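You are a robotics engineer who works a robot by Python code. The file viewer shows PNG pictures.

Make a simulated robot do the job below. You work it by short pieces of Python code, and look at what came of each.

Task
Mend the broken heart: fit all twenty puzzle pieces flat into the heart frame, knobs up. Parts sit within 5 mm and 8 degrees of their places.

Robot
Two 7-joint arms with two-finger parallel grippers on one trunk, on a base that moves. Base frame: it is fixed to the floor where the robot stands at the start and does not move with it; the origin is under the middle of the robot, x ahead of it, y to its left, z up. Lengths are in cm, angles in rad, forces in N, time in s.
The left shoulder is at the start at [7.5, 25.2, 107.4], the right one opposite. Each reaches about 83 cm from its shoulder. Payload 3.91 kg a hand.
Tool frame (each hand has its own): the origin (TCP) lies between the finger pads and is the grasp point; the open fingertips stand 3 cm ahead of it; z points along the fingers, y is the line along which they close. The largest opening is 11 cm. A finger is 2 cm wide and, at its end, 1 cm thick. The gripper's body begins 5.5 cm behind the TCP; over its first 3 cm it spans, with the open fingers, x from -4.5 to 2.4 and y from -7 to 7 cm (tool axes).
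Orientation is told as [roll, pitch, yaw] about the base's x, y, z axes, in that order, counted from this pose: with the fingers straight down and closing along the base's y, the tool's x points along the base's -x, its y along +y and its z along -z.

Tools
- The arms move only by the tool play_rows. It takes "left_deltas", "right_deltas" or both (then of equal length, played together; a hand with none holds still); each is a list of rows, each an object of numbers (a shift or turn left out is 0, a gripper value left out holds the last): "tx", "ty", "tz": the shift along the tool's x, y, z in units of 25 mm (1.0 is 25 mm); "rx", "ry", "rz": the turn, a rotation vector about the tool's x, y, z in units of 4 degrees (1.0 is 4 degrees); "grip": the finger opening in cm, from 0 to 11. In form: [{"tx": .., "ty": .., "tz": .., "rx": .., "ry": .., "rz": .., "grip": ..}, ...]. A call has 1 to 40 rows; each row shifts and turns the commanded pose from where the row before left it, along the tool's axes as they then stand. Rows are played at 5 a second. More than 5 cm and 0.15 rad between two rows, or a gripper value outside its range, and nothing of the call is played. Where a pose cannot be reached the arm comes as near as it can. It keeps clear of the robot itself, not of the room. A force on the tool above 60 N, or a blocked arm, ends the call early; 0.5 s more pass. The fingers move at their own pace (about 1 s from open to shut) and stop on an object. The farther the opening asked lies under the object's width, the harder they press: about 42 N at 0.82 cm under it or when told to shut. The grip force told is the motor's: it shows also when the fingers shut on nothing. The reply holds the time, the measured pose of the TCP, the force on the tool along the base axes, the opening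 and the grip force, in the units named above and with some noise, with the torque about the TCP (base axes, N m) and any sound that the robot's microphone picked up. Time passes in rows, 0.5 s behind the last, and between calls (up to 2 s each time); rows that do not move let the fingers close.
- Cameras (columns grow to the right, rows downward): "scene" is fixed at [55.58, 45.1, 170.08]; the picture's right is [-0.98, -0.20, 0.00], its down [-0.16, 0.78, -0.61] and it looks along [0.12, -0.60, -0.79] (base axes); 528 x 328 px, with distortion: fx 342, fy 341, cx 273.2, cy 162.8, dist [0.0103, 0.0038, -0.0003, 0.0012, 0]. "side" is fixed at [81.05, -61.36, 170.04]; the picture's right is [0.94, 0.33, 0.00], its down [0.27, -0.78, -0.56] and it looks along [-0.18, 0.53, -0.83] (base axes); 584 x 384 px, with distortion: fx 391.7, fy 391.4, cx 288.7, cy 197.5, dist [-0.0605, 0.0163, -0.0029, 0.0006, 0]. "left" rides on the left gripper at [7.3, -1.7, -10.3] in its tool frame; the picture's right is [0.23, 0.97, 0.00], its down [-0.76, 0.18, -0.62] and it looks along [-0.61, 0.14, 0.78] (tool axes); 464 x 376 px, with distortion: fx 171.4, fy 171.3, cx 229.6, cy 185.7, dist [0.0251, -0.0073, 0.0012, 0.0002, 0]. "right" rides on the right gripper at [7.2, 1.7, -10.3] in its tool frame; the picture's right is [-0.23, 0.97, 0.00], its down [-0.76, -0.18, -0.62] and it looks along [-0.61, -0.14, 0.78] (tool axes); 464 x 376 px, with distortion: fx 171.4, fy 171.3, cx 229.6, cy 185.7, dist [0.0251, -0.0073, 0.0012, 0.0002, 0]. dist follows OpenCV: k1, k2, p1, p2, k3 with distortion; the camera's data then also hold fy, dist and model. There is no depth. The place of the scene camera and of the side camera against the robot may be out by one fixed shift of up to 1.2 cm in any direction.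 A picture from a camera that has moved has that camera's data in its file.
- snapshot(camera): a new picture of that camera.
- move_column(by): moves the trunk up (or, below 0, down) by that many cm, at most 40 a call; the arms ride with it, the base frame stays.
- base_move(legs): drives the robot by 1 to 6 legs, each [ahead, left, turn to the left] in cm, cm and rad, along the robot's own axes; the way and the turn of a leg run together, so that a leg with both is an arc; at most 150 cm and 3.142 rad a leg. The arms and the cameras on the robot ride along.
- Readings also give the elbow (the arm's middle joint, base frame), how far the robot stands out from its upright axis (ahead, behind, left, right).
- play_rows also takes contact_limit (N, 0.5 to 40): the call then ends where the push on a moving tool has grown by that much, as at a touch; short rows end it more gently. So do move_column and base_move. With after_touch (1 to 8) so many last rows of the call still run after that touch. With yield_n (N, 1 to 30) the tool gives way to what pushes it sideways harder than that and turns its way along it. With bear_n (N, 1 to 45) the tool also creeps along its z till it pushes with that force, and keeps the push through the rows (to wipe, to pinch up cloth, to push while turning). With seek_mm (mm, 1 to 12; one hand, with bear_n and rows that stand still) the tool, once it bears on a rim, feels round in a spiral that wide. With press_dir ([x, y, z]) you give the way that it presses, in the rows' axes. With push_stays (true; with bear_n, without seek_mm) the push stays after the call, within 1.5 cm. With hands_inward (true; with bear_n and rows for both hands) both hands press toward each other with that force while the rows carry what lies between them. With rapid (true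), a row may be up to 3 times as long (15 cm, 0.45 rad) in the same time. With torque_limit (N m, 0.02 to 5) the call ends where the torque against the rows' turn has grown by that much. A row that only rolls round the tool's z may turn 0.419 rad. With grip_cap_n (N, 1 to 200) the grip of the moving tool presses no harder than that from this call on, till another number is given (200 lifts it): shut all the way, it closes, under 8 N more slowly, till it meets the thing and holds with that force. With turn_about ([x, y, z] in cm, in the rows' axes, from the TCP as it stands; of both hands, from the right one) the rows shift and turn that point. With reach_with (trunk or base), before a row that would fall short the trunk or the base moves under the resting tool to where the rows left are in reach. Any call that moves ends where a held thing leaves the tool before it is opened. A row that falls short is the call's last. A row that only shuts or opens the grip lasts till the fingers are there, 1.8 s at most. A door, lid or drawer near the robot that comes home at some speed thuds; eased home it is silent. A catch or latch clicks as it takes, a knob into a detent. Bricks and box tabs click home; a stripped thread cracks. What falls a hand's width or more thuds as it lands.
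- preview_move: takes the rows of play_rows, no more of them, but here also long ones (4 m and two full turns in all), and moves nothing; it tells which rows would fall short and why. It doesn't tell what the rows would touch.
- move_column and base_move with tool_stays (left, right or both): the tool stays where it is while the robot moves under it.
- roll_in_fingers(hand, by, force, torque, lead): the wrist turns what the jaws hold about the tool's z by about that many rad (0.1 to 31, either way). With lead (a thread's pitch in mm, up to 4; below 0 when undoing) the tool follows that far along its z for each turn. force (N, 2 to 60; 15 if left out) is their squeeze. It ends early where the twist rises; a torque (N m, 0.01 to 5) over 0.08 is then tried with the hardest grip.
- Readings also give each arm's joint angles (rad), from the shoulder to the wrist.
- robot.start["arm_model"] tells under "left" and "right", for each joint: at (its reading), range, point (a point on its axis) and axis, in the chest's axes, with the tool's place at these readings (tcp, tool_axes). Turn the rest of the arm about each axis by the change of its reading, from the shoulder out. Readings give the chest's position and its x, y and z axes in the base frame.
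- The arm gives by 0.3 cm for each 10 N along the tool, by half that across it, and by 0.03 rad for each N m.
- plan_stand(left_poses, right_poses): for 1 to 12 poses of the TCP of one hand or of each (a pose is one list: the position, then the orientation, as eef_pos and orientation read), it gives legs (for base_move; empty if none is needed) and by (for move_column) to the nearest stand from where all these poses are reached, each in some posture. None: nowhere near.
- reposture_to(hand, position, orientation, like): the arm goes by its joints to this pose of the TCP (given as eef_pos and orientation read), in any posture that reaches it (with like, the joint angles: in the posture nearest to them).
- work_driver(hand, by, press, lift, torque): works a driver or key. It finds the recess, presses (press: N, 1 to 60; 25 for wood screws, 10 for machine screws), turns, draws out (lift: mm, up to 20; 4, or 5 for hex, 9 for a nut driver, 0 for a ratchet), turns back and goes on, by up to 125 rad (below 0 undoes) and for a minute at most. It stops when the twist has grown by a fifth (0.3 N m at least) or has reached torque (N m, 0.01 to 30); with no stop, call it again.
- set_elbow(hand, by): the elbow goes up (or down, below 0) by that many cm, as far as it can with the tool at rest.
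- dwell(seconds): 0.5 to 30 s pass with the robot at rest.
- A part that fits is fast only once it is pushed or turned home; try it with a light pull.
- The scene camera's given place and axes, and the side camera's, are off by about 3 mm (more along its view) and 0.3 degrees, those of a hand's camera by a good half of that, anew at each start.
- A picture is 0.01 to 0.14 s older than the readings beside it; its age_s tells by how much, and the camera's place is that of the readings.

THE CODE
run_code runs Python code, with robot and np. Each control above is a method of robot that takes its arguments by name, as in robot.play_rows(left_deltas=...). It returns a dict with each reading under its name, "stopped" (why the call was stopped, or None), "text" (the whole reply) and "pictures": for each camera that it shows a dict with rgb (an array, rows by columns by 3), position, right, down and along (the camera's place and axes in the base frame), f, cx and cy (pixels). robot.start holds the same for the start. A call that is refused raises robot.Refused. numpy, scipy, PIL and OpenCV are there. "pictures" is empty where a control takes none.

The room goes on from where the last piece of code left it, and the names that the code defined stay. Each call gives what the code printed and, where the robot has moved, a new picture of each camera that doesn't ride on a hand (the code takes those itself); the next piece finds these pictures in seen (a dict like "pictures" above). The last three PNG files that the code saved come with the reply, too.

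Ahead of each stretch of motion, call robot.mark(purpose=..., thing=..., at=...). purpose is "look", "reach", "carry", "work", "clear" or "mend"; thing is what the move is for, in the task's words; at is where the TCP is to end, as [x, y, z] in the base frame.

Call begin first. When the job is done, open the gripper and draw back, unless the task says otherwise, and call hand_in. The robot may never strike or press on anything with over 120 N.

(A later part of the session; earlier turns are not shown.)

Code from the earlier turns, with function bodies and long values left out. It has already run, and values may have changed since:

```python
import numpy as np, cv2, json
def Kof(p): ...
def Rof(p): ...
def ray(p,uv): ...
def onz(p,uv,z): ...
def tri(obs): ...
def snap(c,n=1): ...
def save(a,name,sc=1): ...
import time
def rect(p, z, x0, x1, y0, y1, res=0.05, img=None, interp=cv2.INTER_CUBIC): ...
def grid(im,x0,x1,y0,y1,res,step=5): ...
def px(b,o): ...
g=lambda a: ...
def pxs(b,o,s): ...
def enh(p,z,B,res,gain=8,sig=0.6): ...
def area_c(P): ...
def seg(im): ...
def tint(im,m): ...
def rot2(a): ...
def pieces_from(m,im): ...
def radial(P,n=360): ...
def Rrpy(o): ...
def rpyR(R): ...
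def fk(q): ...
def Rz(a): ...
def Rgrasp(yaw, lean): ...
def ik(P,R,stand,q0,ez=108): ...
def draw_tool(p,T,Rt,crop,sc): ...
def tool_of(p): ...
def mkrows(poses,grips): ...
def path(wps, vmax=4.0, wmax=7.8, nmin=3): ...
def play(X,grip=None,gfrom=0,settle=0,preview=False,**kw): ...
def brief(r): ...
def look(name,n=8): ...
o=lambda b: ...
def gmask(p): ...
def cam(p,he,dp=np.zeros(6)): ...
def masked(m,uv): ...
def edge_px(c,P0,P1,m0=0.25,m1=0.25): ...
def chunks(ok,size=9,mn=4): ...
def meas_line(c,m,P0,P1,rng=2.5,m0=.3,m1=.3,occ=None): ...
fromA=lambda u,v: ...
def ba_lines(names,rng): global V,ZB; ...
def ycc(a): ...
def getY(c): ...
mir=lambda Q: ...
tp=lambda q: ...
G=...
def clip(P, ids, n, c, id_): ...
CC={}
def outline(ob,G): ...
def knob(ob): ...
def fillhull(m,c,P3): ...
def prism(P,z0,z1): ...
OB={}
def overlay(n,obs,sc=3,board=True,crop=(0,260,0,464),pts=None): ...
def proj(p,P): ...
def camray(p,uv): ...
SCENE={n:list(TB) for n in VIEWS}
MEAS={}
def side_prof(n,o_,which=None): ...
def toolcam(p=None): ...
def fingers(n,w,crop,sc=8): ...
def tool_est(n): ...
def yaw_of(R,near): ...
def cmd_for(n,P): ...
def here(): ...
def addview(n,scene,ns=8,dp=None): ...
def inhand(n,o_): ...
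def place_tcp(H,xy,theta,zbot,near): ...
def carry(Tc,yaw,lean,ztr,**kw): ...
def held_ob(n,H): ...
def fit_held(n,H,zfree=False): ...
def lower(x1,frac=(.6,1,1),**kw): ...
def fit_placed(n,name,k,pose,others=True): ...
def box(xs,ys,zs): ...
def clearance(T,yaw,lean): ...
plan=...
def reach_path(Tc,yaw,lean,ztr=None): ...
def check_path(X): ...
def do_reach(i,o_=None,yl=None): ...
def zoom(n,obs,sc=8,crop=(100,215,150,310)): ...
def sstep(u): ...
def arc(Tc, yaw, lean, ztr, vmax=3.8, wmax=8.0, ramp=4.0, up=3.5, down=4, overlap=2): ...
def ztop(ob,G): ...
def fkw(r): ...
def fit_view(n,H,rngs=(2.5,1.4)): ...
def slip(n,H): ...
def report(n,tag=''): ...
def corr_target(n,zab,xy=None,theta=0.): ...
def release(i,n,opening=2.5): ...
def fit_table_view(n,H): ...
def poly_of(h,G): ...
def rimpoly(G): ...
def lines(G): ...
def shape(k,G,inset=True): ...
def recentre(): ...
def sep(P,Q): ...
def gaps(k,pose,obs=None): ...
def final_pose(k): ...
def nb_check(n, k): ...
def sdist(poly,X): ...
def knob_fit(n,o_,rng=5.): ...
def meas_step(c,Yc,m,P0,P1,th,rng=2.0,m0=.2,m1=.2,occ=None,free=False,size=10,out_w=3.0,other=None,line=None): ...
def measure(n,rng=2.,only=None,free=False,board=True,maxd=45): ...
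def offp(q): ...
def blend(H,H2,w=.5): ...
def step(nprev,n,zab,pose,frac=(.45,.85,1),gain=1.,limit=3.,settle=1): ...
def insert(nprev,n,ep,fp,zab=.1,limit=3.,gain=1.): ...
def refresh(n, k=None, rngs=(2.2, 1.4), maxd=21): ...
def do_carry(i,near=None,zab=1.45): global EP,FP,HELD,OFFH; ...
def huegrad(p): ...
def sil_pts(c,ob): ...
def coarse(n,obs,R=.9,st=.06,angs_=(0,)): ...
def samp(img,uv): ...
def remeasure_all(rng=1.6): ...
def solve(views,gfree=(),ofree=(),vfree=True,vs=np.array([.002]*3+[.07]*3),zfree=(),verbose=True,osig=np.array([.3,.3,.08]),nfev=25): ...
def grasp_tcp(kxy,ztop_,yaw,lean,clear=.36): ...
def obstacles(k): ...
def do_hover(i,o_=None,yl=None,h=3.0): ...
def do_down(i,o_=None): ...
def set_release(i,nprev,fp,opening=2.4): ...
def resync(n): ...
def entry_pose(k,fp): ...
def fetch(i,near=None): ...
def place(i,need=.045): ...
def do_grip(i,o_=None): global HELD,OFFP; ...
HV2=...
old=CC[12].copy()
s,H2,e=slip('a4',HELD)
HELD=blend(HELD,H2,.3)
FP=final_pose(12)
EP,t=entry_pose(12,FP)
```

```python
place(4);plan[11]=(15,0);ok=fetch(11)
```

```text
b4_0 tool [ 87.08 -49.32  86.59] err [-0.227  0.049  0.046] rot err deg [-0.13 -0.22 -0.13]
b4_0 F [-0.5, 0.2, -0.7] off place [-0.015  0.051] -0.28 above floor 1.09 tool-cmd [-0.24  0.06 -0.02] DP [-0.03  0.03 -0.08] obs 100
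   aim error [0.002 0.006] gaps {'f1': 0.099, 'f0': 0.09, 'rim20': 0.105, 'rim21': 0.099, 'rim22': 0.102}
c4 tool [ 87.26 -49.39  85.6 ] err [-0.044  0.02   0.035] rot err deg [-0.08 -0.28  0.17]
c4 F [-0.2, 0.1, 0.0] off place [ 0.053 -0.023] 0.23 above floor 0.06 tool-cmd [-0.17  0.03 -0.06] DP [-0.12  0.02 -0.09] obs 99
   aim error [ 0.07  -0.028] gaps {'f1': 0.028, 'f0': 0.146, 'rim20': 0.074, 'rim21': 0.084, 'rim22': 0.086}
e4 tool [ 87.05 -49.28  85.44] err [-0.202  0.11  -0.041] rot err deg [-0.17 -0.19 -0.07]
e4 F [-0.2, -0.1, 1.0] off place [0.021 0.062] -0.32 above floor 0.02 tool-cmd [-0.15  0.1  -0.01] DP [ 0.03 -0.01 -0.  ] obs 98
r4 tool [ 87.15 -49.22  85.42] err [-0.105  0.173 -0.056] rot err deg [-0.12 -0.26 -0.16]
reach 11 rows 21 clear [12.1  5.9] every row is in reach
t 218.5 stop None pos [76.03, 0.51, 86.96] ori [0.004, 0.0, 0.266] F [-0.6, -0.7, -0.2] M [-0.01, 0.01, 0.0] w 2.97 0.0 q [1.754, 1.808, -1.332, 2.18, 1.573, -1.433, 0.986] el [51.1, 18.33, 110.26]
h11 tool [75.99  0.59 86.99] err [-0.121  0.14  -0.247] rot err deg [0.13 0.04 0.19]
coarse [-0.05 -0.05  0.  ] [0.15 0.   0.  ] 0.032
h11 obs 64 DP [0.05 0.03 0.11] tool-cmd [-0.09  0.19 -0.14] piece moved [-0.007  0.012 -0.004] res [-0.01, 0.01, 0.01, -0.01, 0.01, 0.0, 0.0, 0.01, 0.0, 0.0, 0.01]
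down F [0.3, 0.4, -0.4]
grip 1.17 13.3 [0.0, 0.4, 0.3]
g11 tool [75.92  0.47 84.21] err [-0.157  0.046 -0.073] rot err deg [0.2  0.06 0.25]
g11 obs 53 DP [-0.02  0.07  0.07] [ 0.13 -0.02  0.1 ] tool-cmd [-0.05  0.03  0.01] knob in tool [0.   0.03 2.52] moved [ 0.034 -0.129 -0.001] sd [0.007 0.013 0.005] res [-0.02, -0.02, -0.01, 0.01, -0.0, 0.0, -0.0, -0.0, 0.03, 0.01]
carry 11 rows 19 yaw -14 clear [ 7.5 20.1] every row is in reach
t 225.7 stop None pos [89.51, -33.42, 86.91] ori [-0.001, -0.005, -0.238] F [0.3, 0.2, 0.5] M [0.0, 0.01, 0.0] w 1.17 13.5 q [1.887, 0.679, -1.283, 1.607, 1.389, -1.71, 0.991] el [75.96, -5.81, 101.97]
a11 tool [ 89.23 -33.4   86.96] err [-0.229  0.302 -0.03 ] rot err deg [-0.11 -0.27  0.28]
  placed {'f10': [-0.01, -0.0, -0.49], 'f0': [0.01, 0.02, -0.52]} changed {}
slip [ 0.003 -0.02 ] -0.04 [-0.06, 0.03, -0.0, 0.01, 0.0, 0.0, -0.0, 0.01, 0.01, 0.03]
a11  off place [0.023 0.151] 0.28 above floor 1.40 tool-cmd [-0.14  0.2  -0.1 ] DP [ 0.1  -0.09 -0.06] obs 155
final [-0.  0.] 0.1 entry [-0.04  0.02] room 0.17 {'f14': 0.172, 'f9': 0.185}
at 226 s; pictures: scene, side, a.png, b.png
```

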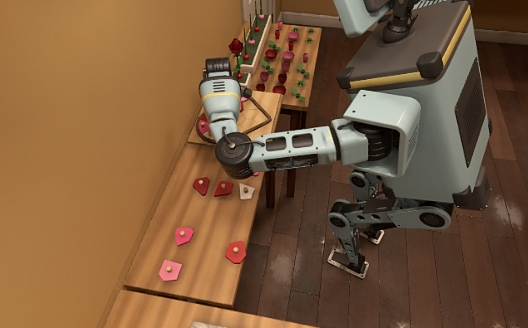

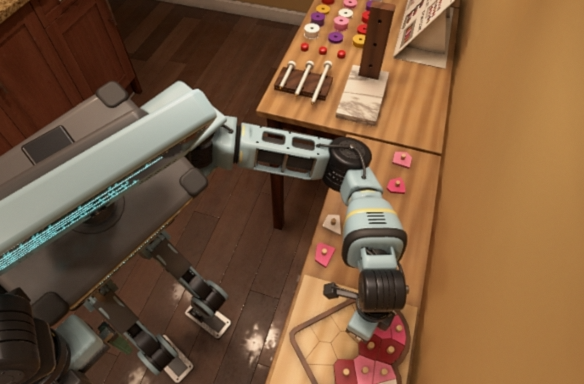

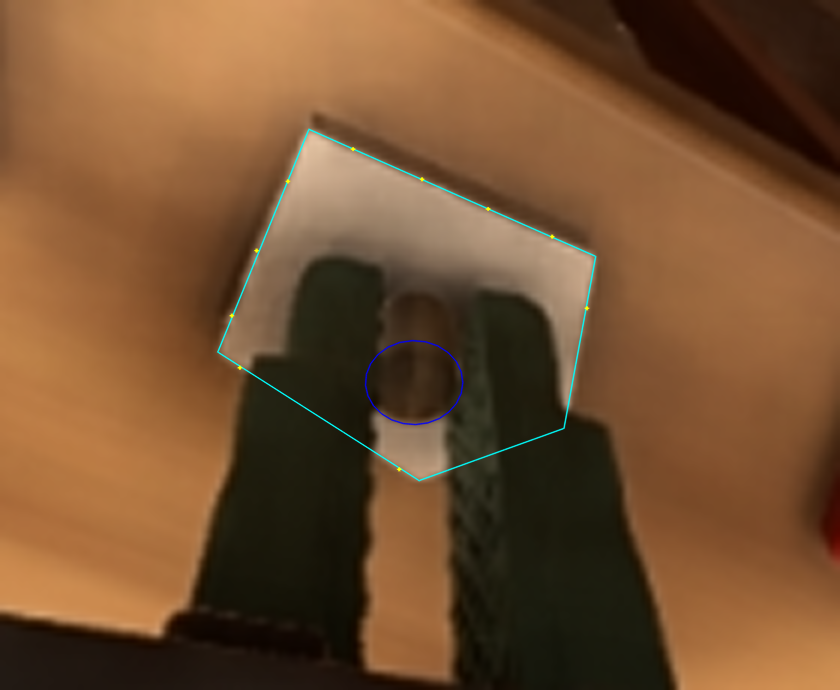

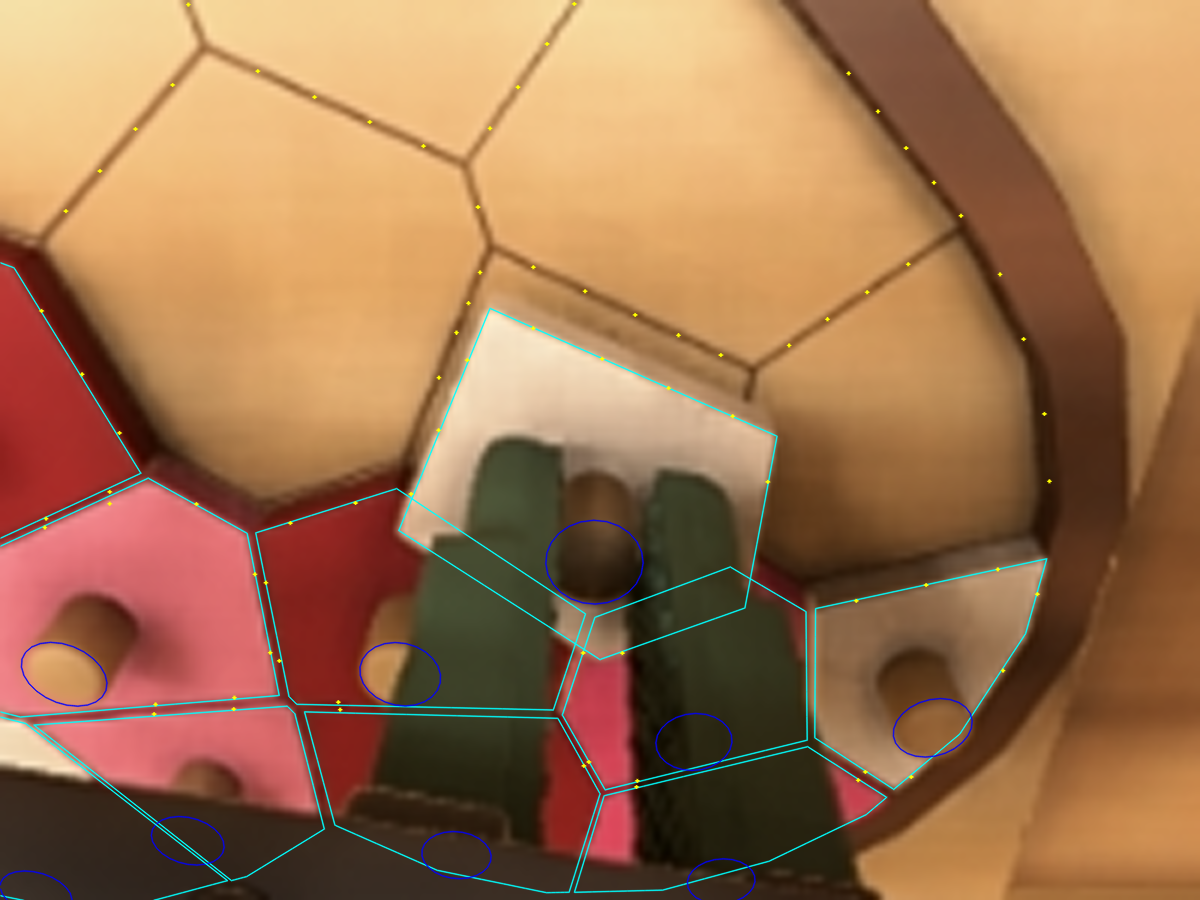

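```python
place(11);plan[13]=(-62,0);ok=fetch(13)
```

```text
c11 tool [ 89.2  -33.72  85.58] err [-0.231  0.135 -0.096] rot err deg [-0.18 -0.19  0.04]
c11 F [-0.3, -0.3, -0.3] off place [-0.007 -0.031] -0.28 above floor 0.15 tool-cmd [-0.14  0.16 -0.05] DP [0.1  0.05 0.06] obs 131
   aim error [-0.005 -0.035] gaps {'f14': 0.1, 'f9': 0.167}
e11 tool [ 89.45 -33.71  85.52] err [0.012 0.139 0.012] rot err deg [-0.08 -0.32 -0.31]
e11 F [0.7, -0.2, 0.4] off place [ 0.001 -0.04 ] -0.28 above floor 0.00 tool-cmd [-0.13  0.15 -0.02] DP [-0.11  0.04 -0.01] obs 130
r11 tool [ 89.36 -33.63  85.46] err [-0.071  0.219 -0.054] rot err deg [-0.21 -0.35  0.16]
reach 13 rows 19 clear [ 5.  19.9] every row is in reach
t 232.9 stop None pos [89.73, 9.1, 86.85] ori [-0.004, 0.0, -1.085] F [-0.3, -1.1, 0.2] M [-0.03, -0.01, 0.0] w 2.98 0.1 q [1.705, 1.524, -1.185, 1.492, 1.557, -1.545, -0.782] el [59.67, 15.19, 106.95]
h13 tool [89.6   9.03 86.94] err [-0.326  0.033 -0.244] rot err deg [-0.11  0.17 -0.23]
coarse [-0.1  0.   0. ] [ 0.    0.   -0.03] 0.06
h13 obs 31 DP [ 0.07 -0.01  0.01] tool-cmd [-0.24  0.03 -0.23] piece moved [ 0.009 -0.025  0.004] res [-0.01, -0.02, -0.0, -0.0, 0.0, -0.0, 0.01, -0.0, 0.0, -0.01, 0.0]
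down F [-0.7, 0.3, 0.4]
grip 1.23 15.7 [-0.3, 0.1, -0.6]
g13 tool [89.92  8.99 84.16] err [-0.172 -0.038 -0.204] rot err deg [-0.03  0.26 -0.14]
g13 obs 32 DP [0.02 0.03 0.03] [-0.01 -0.03  0.05] tool-cmd [-0.18 -0.06 -0.16] knob in tool [0.12 0.03 2.43] moved [0.013 0.022 0.004] sd [0.009 0.01  0.005] res [0.04, 0.01, -0.01, 0.0, 0.0, -0.0, -0.01, 0.01]
carry 13 rows 21 yaw 29 clear [ 4.9 24.8] every row is in reach
t 240.4 stop None pos [89.7, -28.84, 86.77] ori [-0.001, 0.0, 0.507] F [0.0, 0.2, -0.3] M [0.01, 0.04, 0.03] w 1.22 15.7 q [1.848, 0.796, -1.253, 1.667, 1.396, -1.71, 1.674] el [74.82, -2.59, 101.99]
a13 tool [ 89.57 -28.72  86.8 ] err [-0.138  0.17  -0.121] rot err deg [ 0.01 -0.01  0.16]
  placed {'f10': [0.01, 0.01, -0.52], 'f14': [-0.0, 0.01, 0.03], 'f18': [0.08, 0.01, -1.04], 'f2': [0.02, 0.08, -0.15], 'f9': [0.02, 0.05, 0.53], 'f0': [0.05, 0.05, -0.53], 'f11': [-0.01, -0.05, 0.09]} changed {}
slip [-0.005  0.003] -0.65 [-0.01, 0.02, 0.01, -0.0, -0.0, -0.02, -0.03, 0.02, 0.01]
a13  off place [ 0.    -0.059] -0.03 above floor 1.38 tool-cmd [-0.15  0.13 -0.15] DP [-0.01 -0.01 -0.01] obs 136
final [-0.04 -0.02] 0.1 entry [-0.04 -0.08] room 0.11 {'f9': 0.119, 'f19': 0.129, 'f11': 0.11, 'rim1': 0.135, 'rim2': 0.116, 'rim3': 0.135, 'rim4': 0.152}
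at 240 s; pictures: scene, side, a.png, b.png
```

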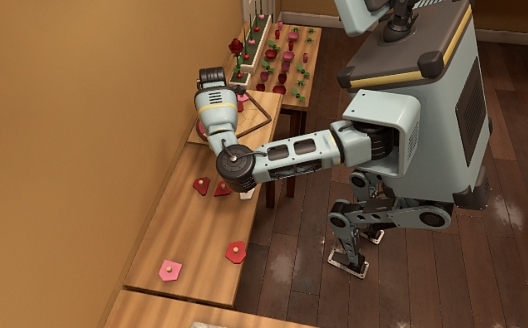

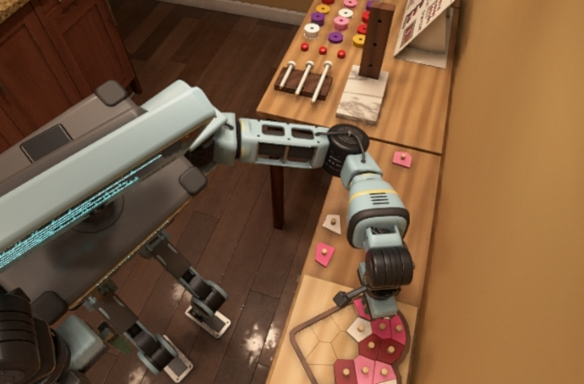

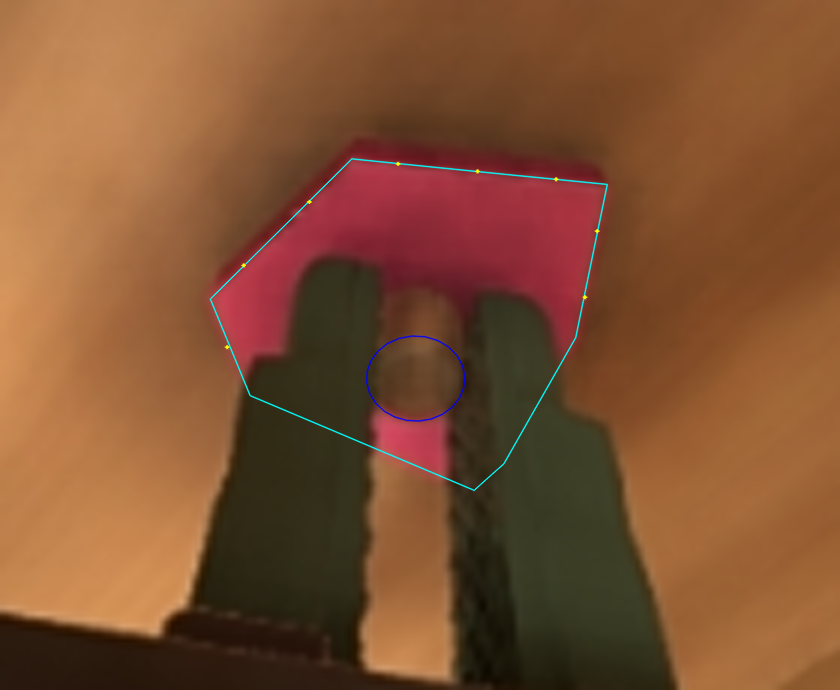

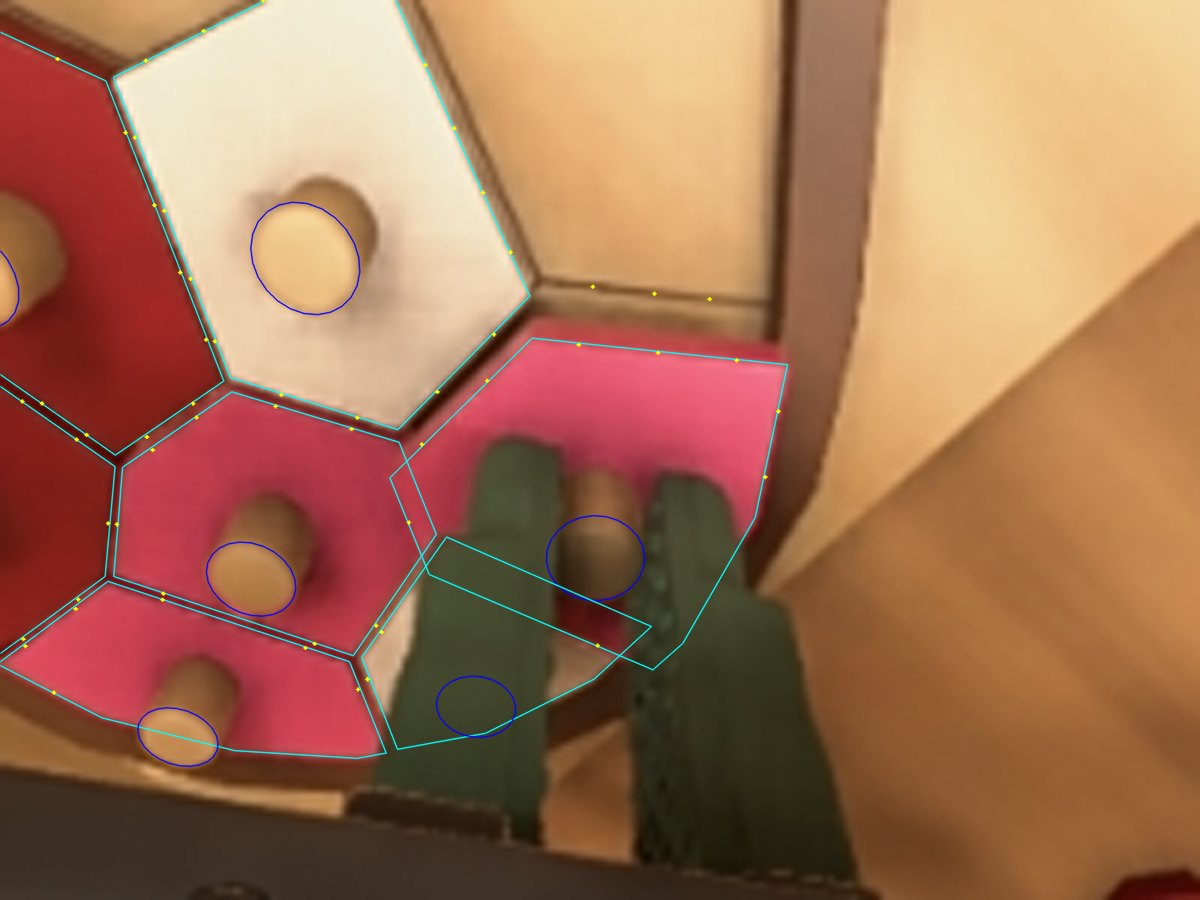

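```python
place(13);plan[15]=(85,0);ok=fetch(15)
```

```text
b13_0 tool [ 89.73 -28.89  86.38] err [ 0.057  0.025 -0.195] rot err deg [-0.01  0.1  -0.06]
b13_0 F [-0.9, 0.7, -0.9] off place [ 0.085 -0.025] -0.1 above floor 1.02 tool-cmd [-0.02  0.19 -0.15] DP [-0.1   0.19  0.05] obs 127
   aim error [0.126 0.057] gaps {'f9': 0.043, 'f19': -0.016, 'f11': 0.172, 'rim1': 0.231, 'rim2': 0.142, 'rim3': 0.126, 'rim4': 0.103}
b13_1 tool [ 89.54 -29.    86.54] err [-0.041 -0.046 -0.045] rot err deg [ 0.    0.04 -0.24]
b13_1 F [0.8, -0.3, -0.4] off place [-0.018 -0.142] -0.07 above floor 1.12 tool-cmd [-0.03  0.11 -0.06] DP [-0.01  0.18 -0.02] obs 126
   aim error [ 0.023 -0.06 ] gaps {'f9': 0.064, 'f19': 0.114, 'f11': 0.048, 'rim1': 0.186, 'rim2': 0.175, 'rim3': 0.202, 'rim4': 0.218}
c13 tool [ 89.44 -28.82  85.44] err [-0.118  0.005 -0.118] rot err deg [-0.06 -0.    0.1 ]
c13 F [-0.4, 0.4, -0.2] off place [-0.069  0.02 ] 0.44 above floor 0.04 tool-cmd [-0.06  0.15 -0.12] DP [ 0.03  0.18 -0.01] obs 114
   aim error [-0.028  0.042] gaps {'f9': 0.201, 'f19': 0.122, 'f11': 0.204, 'rim1': 0.111, 'rim2': 0.018, 'rim3': 0.02, 'rim4': 0.042}
e13 tool [ 89.46 -28.79  85.48] err [-0.1    0.037 -0.018] rot err deg [-0.06 -0.08 -0.22]
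e13 F [1.0, -0.3, 0.3] off place [-0.114 -0.016] -0.05 above floor -0.02 tool-cmd [-0.11  0.12 -0.12] DP [-0.01  0.11 -0.09] obs 112
r13 tool [ 89.45 -28.8   85.47] err [-0.111  0.035 -0.03 ] rot err deg [-0.07 -0.08 -0.22]
reach 15 rows 19 clear [ 7.1 24.9] every row is in reach
t 249.1 stop None pos [74.17, 10.99, 86.99] ori [0.0, 0.001, 1.484] F [-0.1, -0.4, 0.4] M [0.02, 0.02, 0.02] w 3.01 0.1 q [1.73, 2.009, -1.396, 2.026, 1.639, -1.342, 1.848] el [44.8, 18.81, 112.7]
h15 tool [74.1 11.  87.1] err [-0.029  0.188 -0.138] rot err deg [-0.07 -0.11  0.1 ]
coarse [0.05 0.   0.  ] [ 0.   -0.05  0.  ] 0.048
h15 obs 18 DP [-0.03 -0.01  0.05] tool-cmd [-0.09  0.19 -0.09] piece moved [-0.035 -0.022  0.002] res [-0.1, -0.02, -0.0, -0.0, 0.03, 0.0, -0.0, -0.01, 0.0, 0.08, -0.05, 0.07]
down F [-0.7, 0.2, 0.0]
grip 1.18 16.0 [0.0, -0.3, 0.0]
g15 tool [73.79 10.79 84.16] err [-0.254  0.167 -0.066] rot err deg [ 0.13 -0.02  0.11]
g15 obs 12 DP [-0.03 -0.01 -0.03] [ 0.02 -0.02 -0.02] tool-cmd [-0.23  0.14 -0.1 ] knob in tool [-0.05  0.02  2.35] moved [-0.149  0.006  0.005] sd [0.05  0.043 0.007] res [0.06, 0.01, -0.0, 0.01, -0.0, 0.0, -0.0, 0.03, -0.07, -0.06]
carry 15 rows 27 yaw -54 clear [ 9.  17.7] every row is in reach
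t 257.7 stop None pos [86.83, -38.23, 86.68] ori [0.003, -0.003, -0.943] F [-0.2, -0.4, -0.4] M [0.04, -0.03, 0.0] w 1.18 15.5 q [1.892, 0.574, -1.316, 1.606, 1.384, -1.705, 0.391] el [76.98, -9.24, 102.4]
a15 tool [ 86.82 -38.19  86.66] err [-0.219  0.089 -0.219] rot err deg [-0.26 -0.16  0.06]
  placed {'f9': [0.02, 0.06, 0.5], 'f19': [-0.08, 0.04, 0.29], 'f11': [-0.02, -0.05, 0.03], 'f13': [-0.11, -0.04, 0.04]} changed {}
slip [ 0.003 -0.015] -1.06 [-0.01, 0.01, -0.05, -0.05, -0.07, 0.01, -0.0, -0.03, 0.01, -0.0, 0.04]
a15  off place [-0.211 -0.039] -0.48 above floor 1.43 tool-cmd [-0.14  0.08 -0.13] DP [0.08 0.   0.08] obs 148
final [-0.01 -0.01] -0.0 entry [-0.23  0.01] room 0.17 {'f10': 0.335, 'f14': 0.362, 'f0': 0.171, 'f11': 0.187}
at 258 s; pictures: scene, side, a.png, b.png
```

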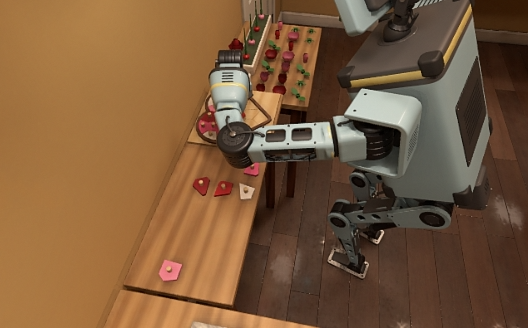

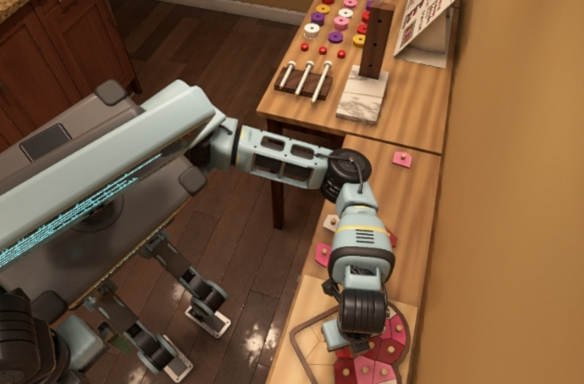

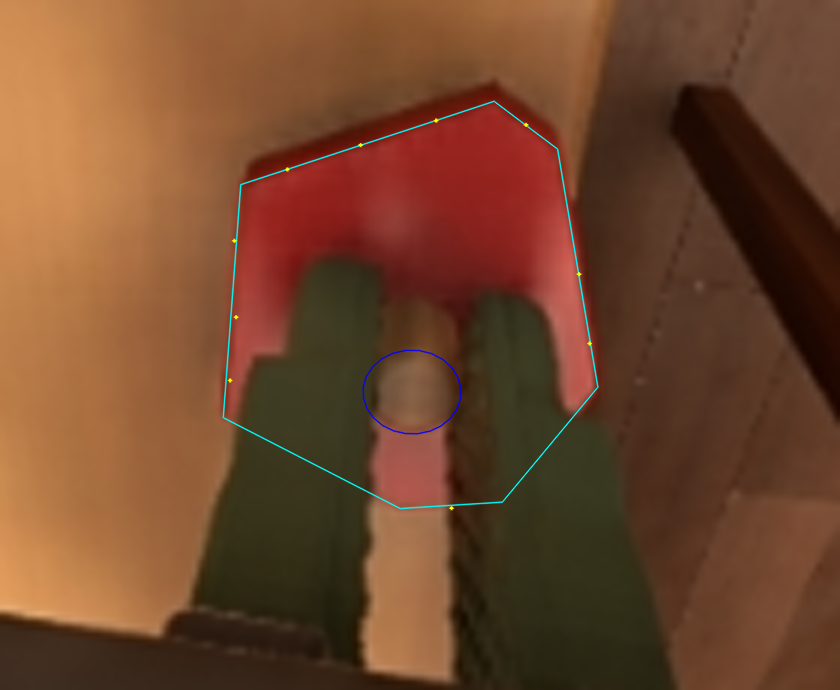

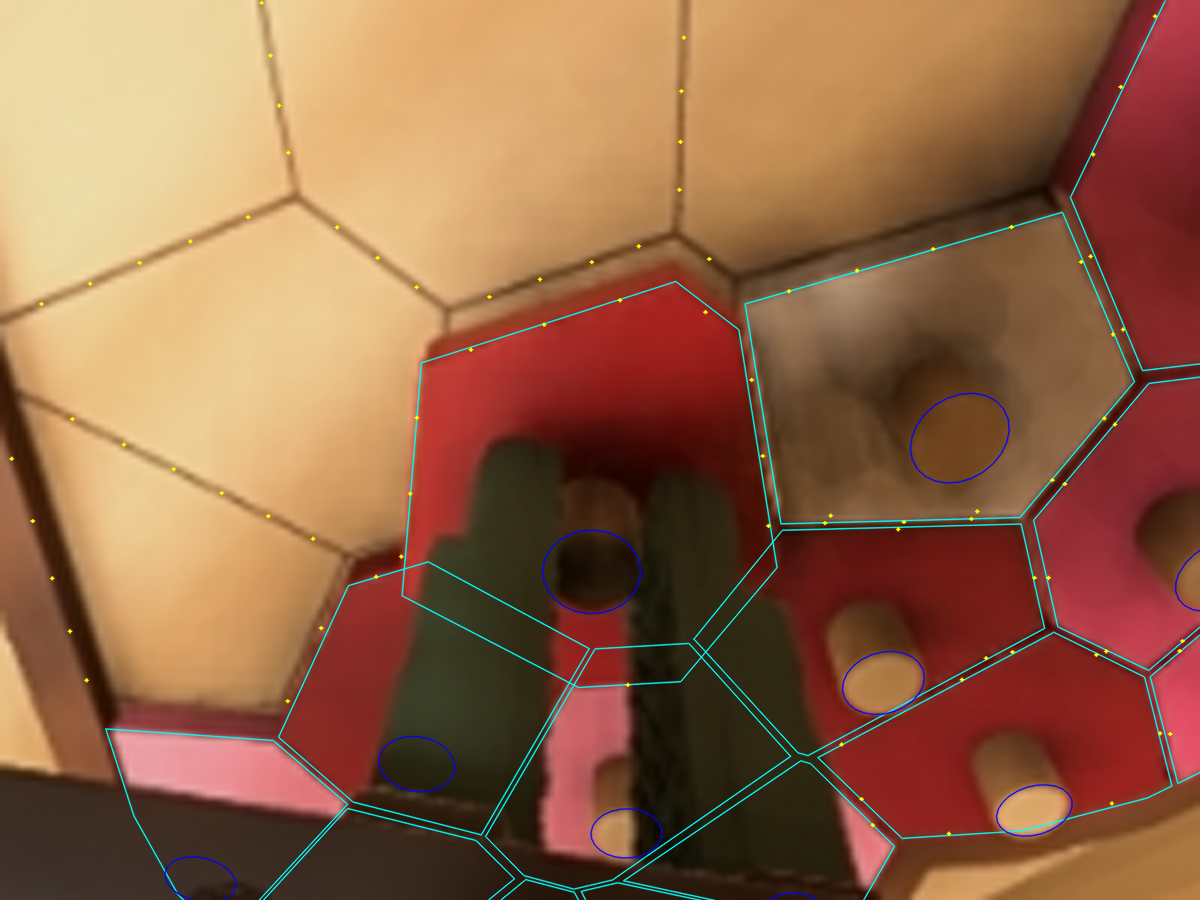

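```python
place(15)
ok=fetch(3)
print(ok)
```

```text
c15 tool [ 87.03 -38.16  85.51] err [-0.201  0.086 -0.035] rot err deg [-0.14 -0.31  0.06]
c15 F [-0.8, 0.2, 0.1] off place [-0.061 -0.012] 0.02 above floor 0.11 tool-cmd [-0.19  0.08 -0.12] DP [ 0.04  0.02 -0.08] obs 124
   aim error [-0.049 -0.004] gaps {'f10': 0.182, 'f14': 0.207, 'f0': 0.101, 'f11': 0.133}
e15 tool [ 87.04 -38.16  85.39] err [-0.195  0.089 -0.021] rot err deg [-0.12 -0.12 -0.  ]
e15 F [0.2, 0.0, 0.0] off place [-0.059 -0.017] -0.0 above floor -0.00 tool-cmd [-0.18  0.07 -0.1 ] DP [ 0.01  0.   -0.08] obs 132
r15 tool [ 87.04 -38.16  85.39] err [-0.195  0.089 -0.021] rot err deg [-0.12 -0.12 -0.01]
reach 3 rows 14 clear [ 8.8 17.6] every row is in reach
t 263.5 stop None pos [76.49, -17.76, 87.13] ori [0.003, 0.001, -1.742] F [0.2, 0.1, -0.6] M [0.01, -0.03, -0.01] w 2.97 0.1 q [1.778, 1.286, -1.26, 2.281, 1.489, -1.62, -0.426] el [65.77, 11.22, 104.6]
h3 tool [ 76.38 -17.82  87.31] err [-0.161  0.013  0.077] rot err deg [-0.07 -0.1   0.21]
coarse [ 0.1  -0.05  0.  ] [ 0.  -0.1  0. ] 0.057
h3 obs 49 DP [ 0.01  0.04 -0.14] tool-cmd [-0.19  0.05 -0.07] piece moved [-0.008  0.013 -0.   ] res [0.07, 0.08, 0.0, -0.0, -0.03, -0.01, -0.01, 0.01, -0.0, -0.0, 0.06]
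down F [0.0, -0.4, 0.2]
grip 1.21 13.3 [-0.5, 0.2, -0.1]
g3 tool [ 76.29 -17.8   84.16] err [-0.248  0.003 -0.042] rot err deg [-0.09 -0.15  0.25]
g3 obs 50 DP [ 0.03  0.19 -0.14] [ 0.11  0.01 -0.08] tool-cmd [-0.19  0.01 -0.12] knob in tool [0.05 0.05 2.31] moved [ 0.046 -0.005  0.006] sd [0.018 0.009 0.006] res [-0.02, -0.04, -0.05, -0.01, 0.01, -0.01, 0.01, 0.0, 0.01]
carry 3 rows 28 yaw 44 clear [10.8 21.7] every row is in reach
t 272.3 stop None pos [85.63, -32.06, 86.58] ori [-0.003, 0.003, 0.766] F [0.1, -0.3, -0.3] M [-0.03, -0.03, 0.01] w 1.21 13.4 q [1.838, 0.756, -1.267, 1.784, 1.396, -1.714, 2.091] el [75.02, -3.28, 101.69]
a3 tool [ 85.57 -32.07  86.71] err [-0.04   0.04  -0.128] rot err deg [-0.29 -0.08 -0.21]
  placed {'f10': [0.01, 0.02, -0.41], 'f14': [0.01, 0.01, -0.03], 'f18': [0.07, 0.02, -1.05], 'f2': [0.02, 0.1, -0.24], 'f0': [0.05, 0.06, -0.29], 'f11': [-0.03, -0.03, -0.08], 'f15': [-0.05, -0.03, -0.01]} changed {}
slip [ 0.021 -0.032] -0.15 [-0.01, -0.01, -0.07, 0.0, 0.0, 0.01, 0.01, 0.01, -0.0, 0.02]
a3  off place [ 0.094 -0.083] -0.2 above floor 1.42 tool-cmd [-0.04  0.1  -0.15] DP [-0.01  0.06 -0.03] obs 158
final [-0.05 -0.05] 0.1 entry [-0.03 -0.07] room 0.09 {'f11': 0.126, 'f13': 0.095, 'f15': 0.106, 'rim1': 0.098, 'rim2': 0.11}
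True
at 272 s; pictures: scene, side, a.png, b.png
```

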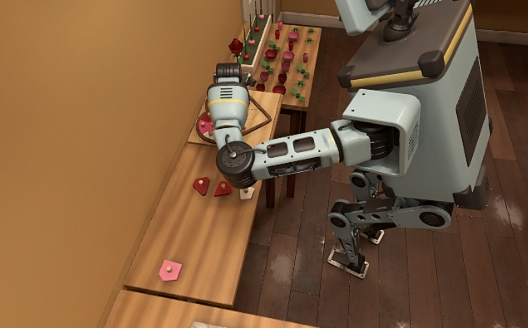

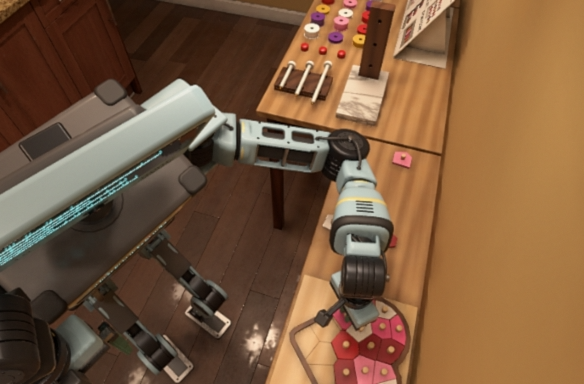

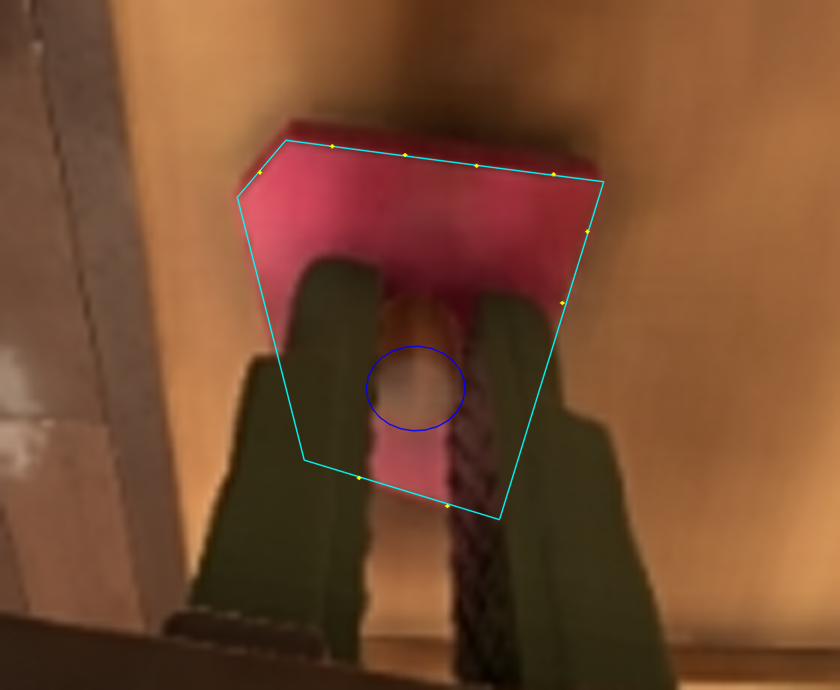

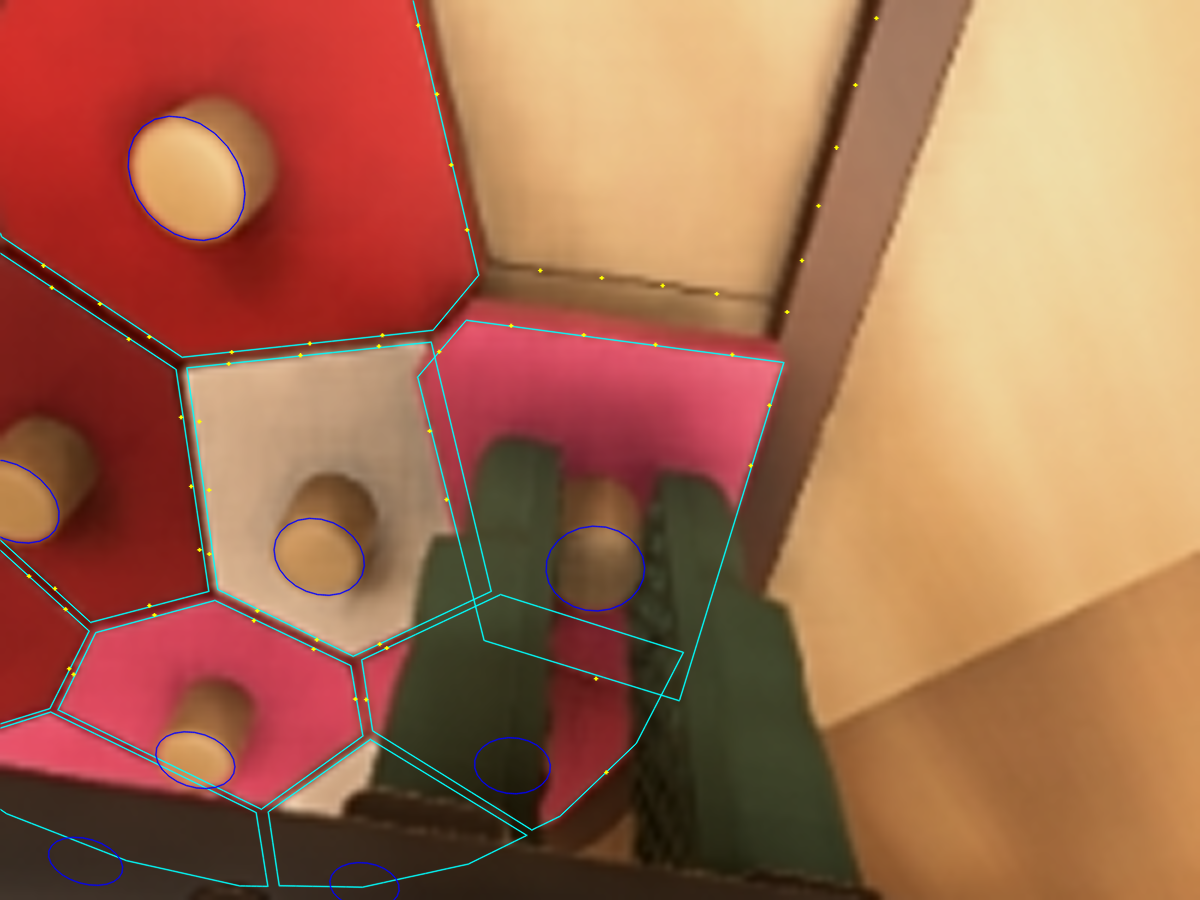

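```python
place(3)
ok=fetch(7)
print(ok)
```

```text
b3_0 tool [ 85.43 -32.14  86.3 ] err [-0.052 -0.048 -0.158] rot err deg [-0.3   0.01  0.08]
b3_0 F [0.0, 0.3, 0.7] off place [-0.078 -0.128] 0.27 above floor 1.08 tool-cmd [-0.09  0.04 -0.11] DP [-0.07  0.09  0.04] obs 150
   aim error [-0.049 -0.059] gaps {'f11': 0.137, 'f13': 0.166, 'f15': 0.057, 'rim1': 0.092, 'rim2': 0.118}
c3 tool [ 85.45 -31.8   85.23] err [-0.06   0.216 -0.25 ] rot err deg [-0.29  0.01  0.2 ]
c3 F [0.0, 0.5, 0.2] off place [-0.017  0.039] 0.26 above floor 0.07 tool-cmd [-0.05  0.13 -0.14] DP [-0.02 -0.08  0.11] obs 140
   aim error [0.032 0.087] gaps {'f11': 0.153, 'f13': 0.019, 'f15': 0.204, 'rim1': 0.021, 'rim2': 0.021}
e3 tool [ 85.36 -32.01  85.28] err [-0.131  0.063 -0.104] rot err deg [-0.24  0.02  0.06]
e3 F [1.4, -1.1, 0.3] off place [-0.095 -0.017] -0.2 above floor 0.00 tool-cmd [-0.11  0.14 -0.11] DP [-0.02  0.09 -0.01] obs 135
r3 tool [ 85.35 -32.    85.28] err [-0.142  0.077 -0.112] rot err deg [-0.22  0.01  0.08]
reach 7 rows 14 clear [10.9 21.8] every row is in reach
t 279.5 stop None pos [76.25, -8.59, 86.95] ori [-0.004, 0.001, 1.22] F [-1.3, 0.7, 0.2] M [-0.02, -0.01, 0.02] w 3.0 0.1 q [1.651, 1.583, -1.175, 2.274, 1.529, -1.51, 2.253] el [58.28, 16.06, 107.95]
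h7 tool [76.33 -8.6  87.01] err [-0.062  0.02  -0.235] rot err deg [-0.25 -0.21 -0.  ]
coarse [ 0.05 -0.1   0.  ] [0. 0. 0.] 0.027
h7 obs 38 DP [-0.06  0.05  0.06] tool-cmd [-0.13  0.09 -0.16] piece moved [-0.025 -0.029  0.002] res [0.0, 0.01, 0.01, 0.0, -0.01, -0.0, -0.0, 0.01, -0.01, -0.01, 0.0, -0.0]
down F [-0.3, 0.7, -0.8]
grip 1.19 14.8 [0.6, -0.2, -0.7]
g7 tool [76.1  -8.58 84.19] err [-0.212  0.118 -0.109] rot err deg [-0.28 -0.28 -0.08]
g7 obs 32 DP [0.05 0.06 0.06] [ 0.06  0.03 -0.04] tool-cmd [-0.17  0.15 -0.14] knob in tool [0.06 0.03 2.38] moved [-0.065  0.001  0.002] sd [0.015 0.013 0.004] res [0.02, 0.0, 0.0, -0.0, -0.01, -0.0, 0.0, -0.0, 0.01]
carry 7 rows 29 yaw -83 clear [11.8 12.1] every row is in reach
t 288.6 stop None pos [84.23, -45.29, 86.81] ori [0.001, 0.001, -1.444] F [0.3, -0.1, -0.1] M [0.0, 0.0, 0.03] w 1.18 15.1 q [1.922, 0.384, -1.354, 1.518, 1.381, -1.703, -0.002] el [77.25, -15.5, 102.1]
a7 tool [ 84.1  -45.34  86.87] err [-0.23   0.086 -0.063] rot err deg [ 0.06 -0.15  0.12]
  placed {'f10': [0.02, 0.02, -0.48], 'f14': [0.04, -0.01, -0.15], 'f18': [0.06, 0.03, -1.04], 'f0': [0.05, 0.06, -0.44], 'f11': [0.02, -0.03, 0.09], 'f15': [-0.07, -0.01, 0.22]} changed {'f11': [0.05, -0.0, 0.0]}
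slip [ 0.043 -0.024] -0.33 [-0.0, -0.03, -0.0, 0.01, 0.02, -0.01, -0.02, -0.0, 0.01, 0.01]
a7  off place [-0.155  0.097] -0.14 above floor 1.51 tool-cmd [-0.24  0.04 -0.08] DP [ 0.01 -0.05 -0.01] obs 172
final [0.01 0.01] -0.1 entry [-0.01  0.13] room 0.16 {'f0': 0.16, 'f4': 0.203, 'rim22': 0.161}
True
at 289 s; pictures: scene, side, a.png, b.png
```

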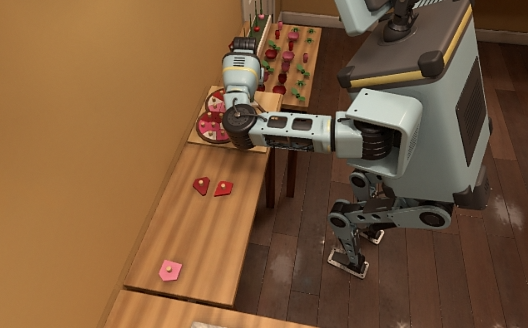

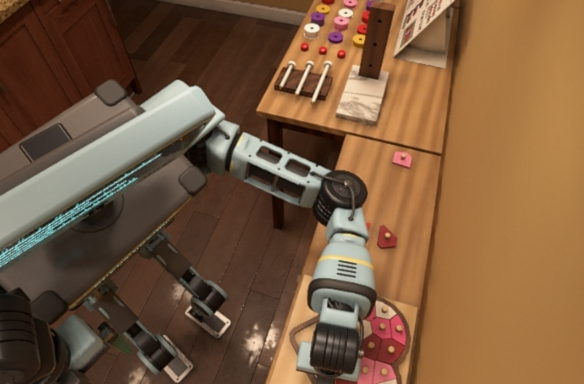

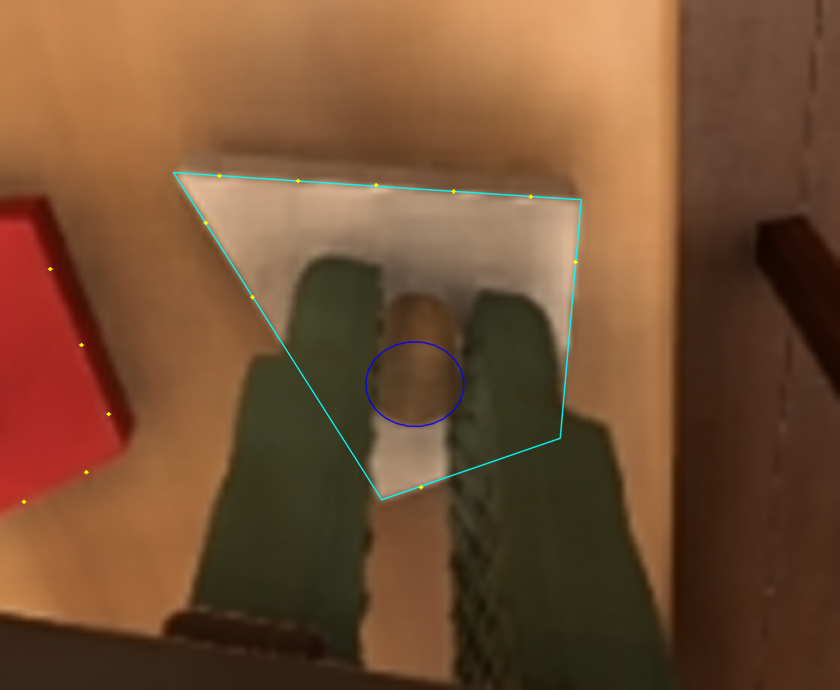

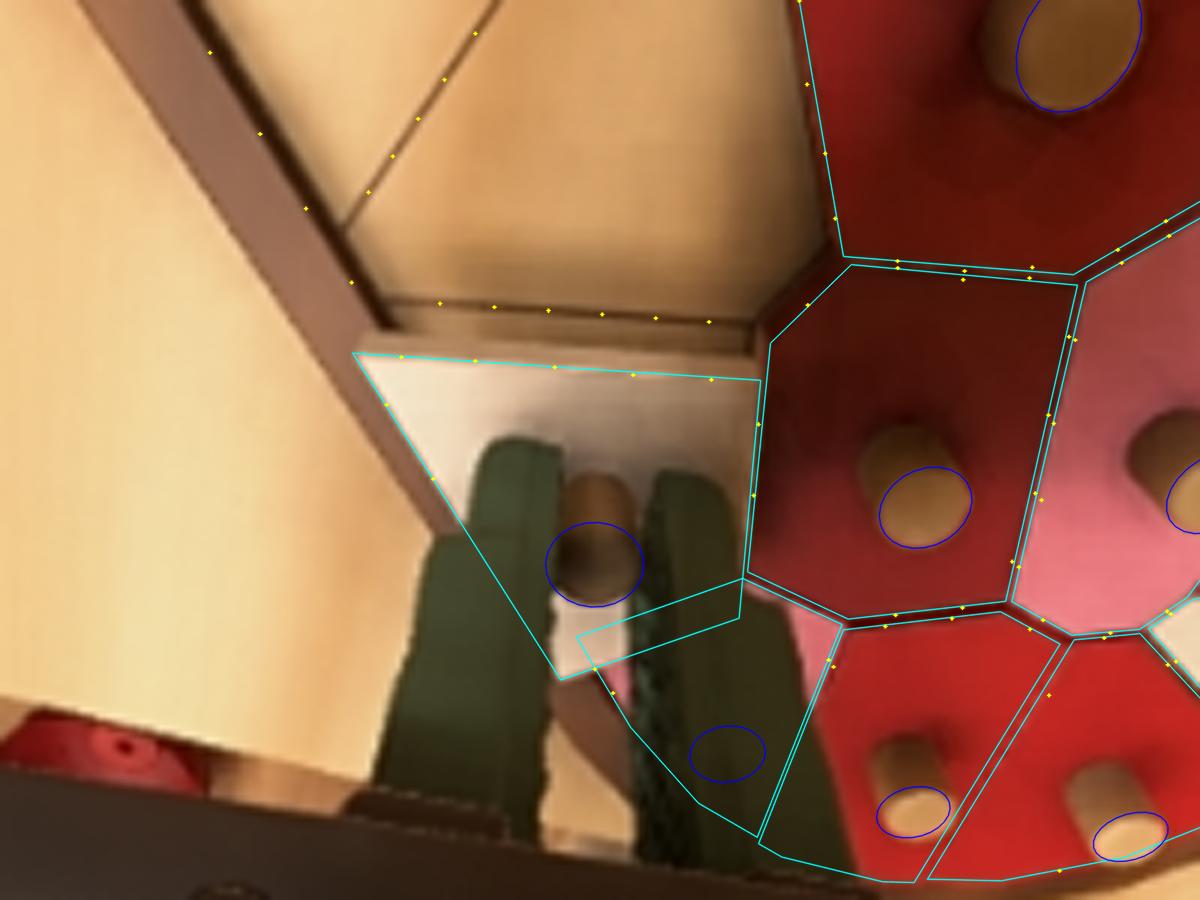

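```python
place(7)
ok=fetch(5)
print(ok)
```

```text
b7_0 tool [ 84.22 -45.37  86.31] err [-0.256  0.031 -0.145] rot err deg [ 0.09 -0.06  0.04]
b7_0 F [0.3, 0.2, -0.9] off place [-0.03  0.13] -0.13 above floor 1.01 tool-cmd [-0.26  0.05 -0.1 ] DP [-0.01  0.02  0.04] obs 159
   aim error [-0.025  0.002] gaps {'f0': 0.186, 'f4': 0.224, 'rim22': 0.142}
c7 tool [ 84.33 -45.54  85.48] err [-0.195 -0.019 -0.071] rot err deg [ 0.03 -0.06 -0.07]
c7 F [0.4, 0.3, 0.5] off place [0.063 0.007] -0.13 above floor 0.13 tool-cmd [-0.22  0.04 -0.07] DP [-0.03  0.05  0.01] obs 156
   aim error [ 0.048 -0.001] gaps {'f0': 0.142, 'f4': 0.071, 'rim22': 0.118}
e7 tool [ 84.34 -45.41  85.32] err [-0.184  0.112 -0.079] rot err deg [ 0.21 -0.12 -0.15]
e7 F [-1.6, 1.9, 3.1] off place [ 0.07  -0.046] -0.09 above floor -0.01 tool-cmd [-0.21 -0.01 -0.07] DP [-0.02 -0.12  0.01] obs 157
r7 tool [ 84.36 -45.4   85.12] err [-0.168  0.12  -0.275] rot err deg [ 0.23 -0.06 -0.09]
reach 5 rows 18 clear [ 4.7 12. ] every row is in reach
t 296.6 stop None pos [90.47, -8.29, 87.24] ori [-0.002, -0.004, -1.224] F [0.6, -0.2, -0.3] M [0.02, -0.02, -0.02] w 3.0 0.0 q [1.831, 1.274, -1.248, 1.717, 1.497, -1.623, -0.461] el [66.28, 10.79, 104.91]
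h5 tool [90.38 -8.37 87.21] err [-0.147 -0.001 -0.055] rot err deg [-0.3  -0.06 -0.17]
coarse [ 0.   -0.05  0.  ] [0. 0. 0.] 0.058
h5 obs 29 DP [0.03 0.09 0.09] tool-cmd [-0.12  0.09  0.03] piece moved [ 0.046 -0.005 -0.001] res [0.03, 0.01, 0.03, 0.05, 0.0, 0.01, -0.01, -0.0, -0.0, 0.01, 0.01]
down F [-0.7, -0.4, 0.4]
grip 1.21 14.0 [0.1, 0.7, -0.3]
g5 tool [90.3  -8.42 83.88] err [-0.218 -0.059 -0.224] rot err deg [-0.25  0.01  0.11]
g5 obs 31 DP [ 0.04 -0.03 -0.04] [0.06 0.07 0.09] tool-cmd [-0.16  0.02 -0.14] knob in tool [0.04 0.02 2.19] moved [-0.045 -0.037 -0.002] sd [0.02  0.017 0.007] res [0.06, 0.04, -0.05, 0.01, 0.01, -0.0, -0.0, -0.0, 0.0, 0.01, 0.0]
carry 5 rows 23 yaw 32 clear [ 4.7 14.5] every row is in reach
t 304.6 stop None pos [82.89, -41.43, 86.48] ori [-0.003, 0.001, 0.567] F [1.1, 0.4, 0.7] M [0.03, 0.01, -0.02] w 1.21 14.0 q [1.876, 0.504, -1.293, 1.688, 1.374, -1.744, 2.04] el [77.22, -11.73, 100.64]
a5 tool [ 82.88 -41.35  86.53] err [-0.233  0.174 -0.184] rot err deg [-0.24  0.08 -0.01]
  placed {'f1': [-0.02, -0.08, 0.03], 'f0': [0.06, -0.04, -1.07], 'f4': [0.04, 0.07, -0.5], 'f7': [0.07, -0.06, -0.0]} changed {'f0': [0.01, -0.09, -0.01]}
slip [ 0.01  -0.017] -0.24 [-0.04, -0.04, -0.04, -0.01, 0.03, 0.03, 0.01, -0.0, -0.0]
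a5  off place [-0.013  0.051] -0.13 above floor 1.46 tool-cmd [-0.2   0.15 -0.1 ] DP [ 0.02 -0.04  0.07] obs 91
final [ 0.01 -0.05] -0.0 entry [ 0.01 -0.01] room 0.07 {'f0': 0.196, 'f15': 0.075, 'f7': 0.209, 'rim22': 0.076}
True
at 305 s; pictures: scene, side, a.png, b.png
```

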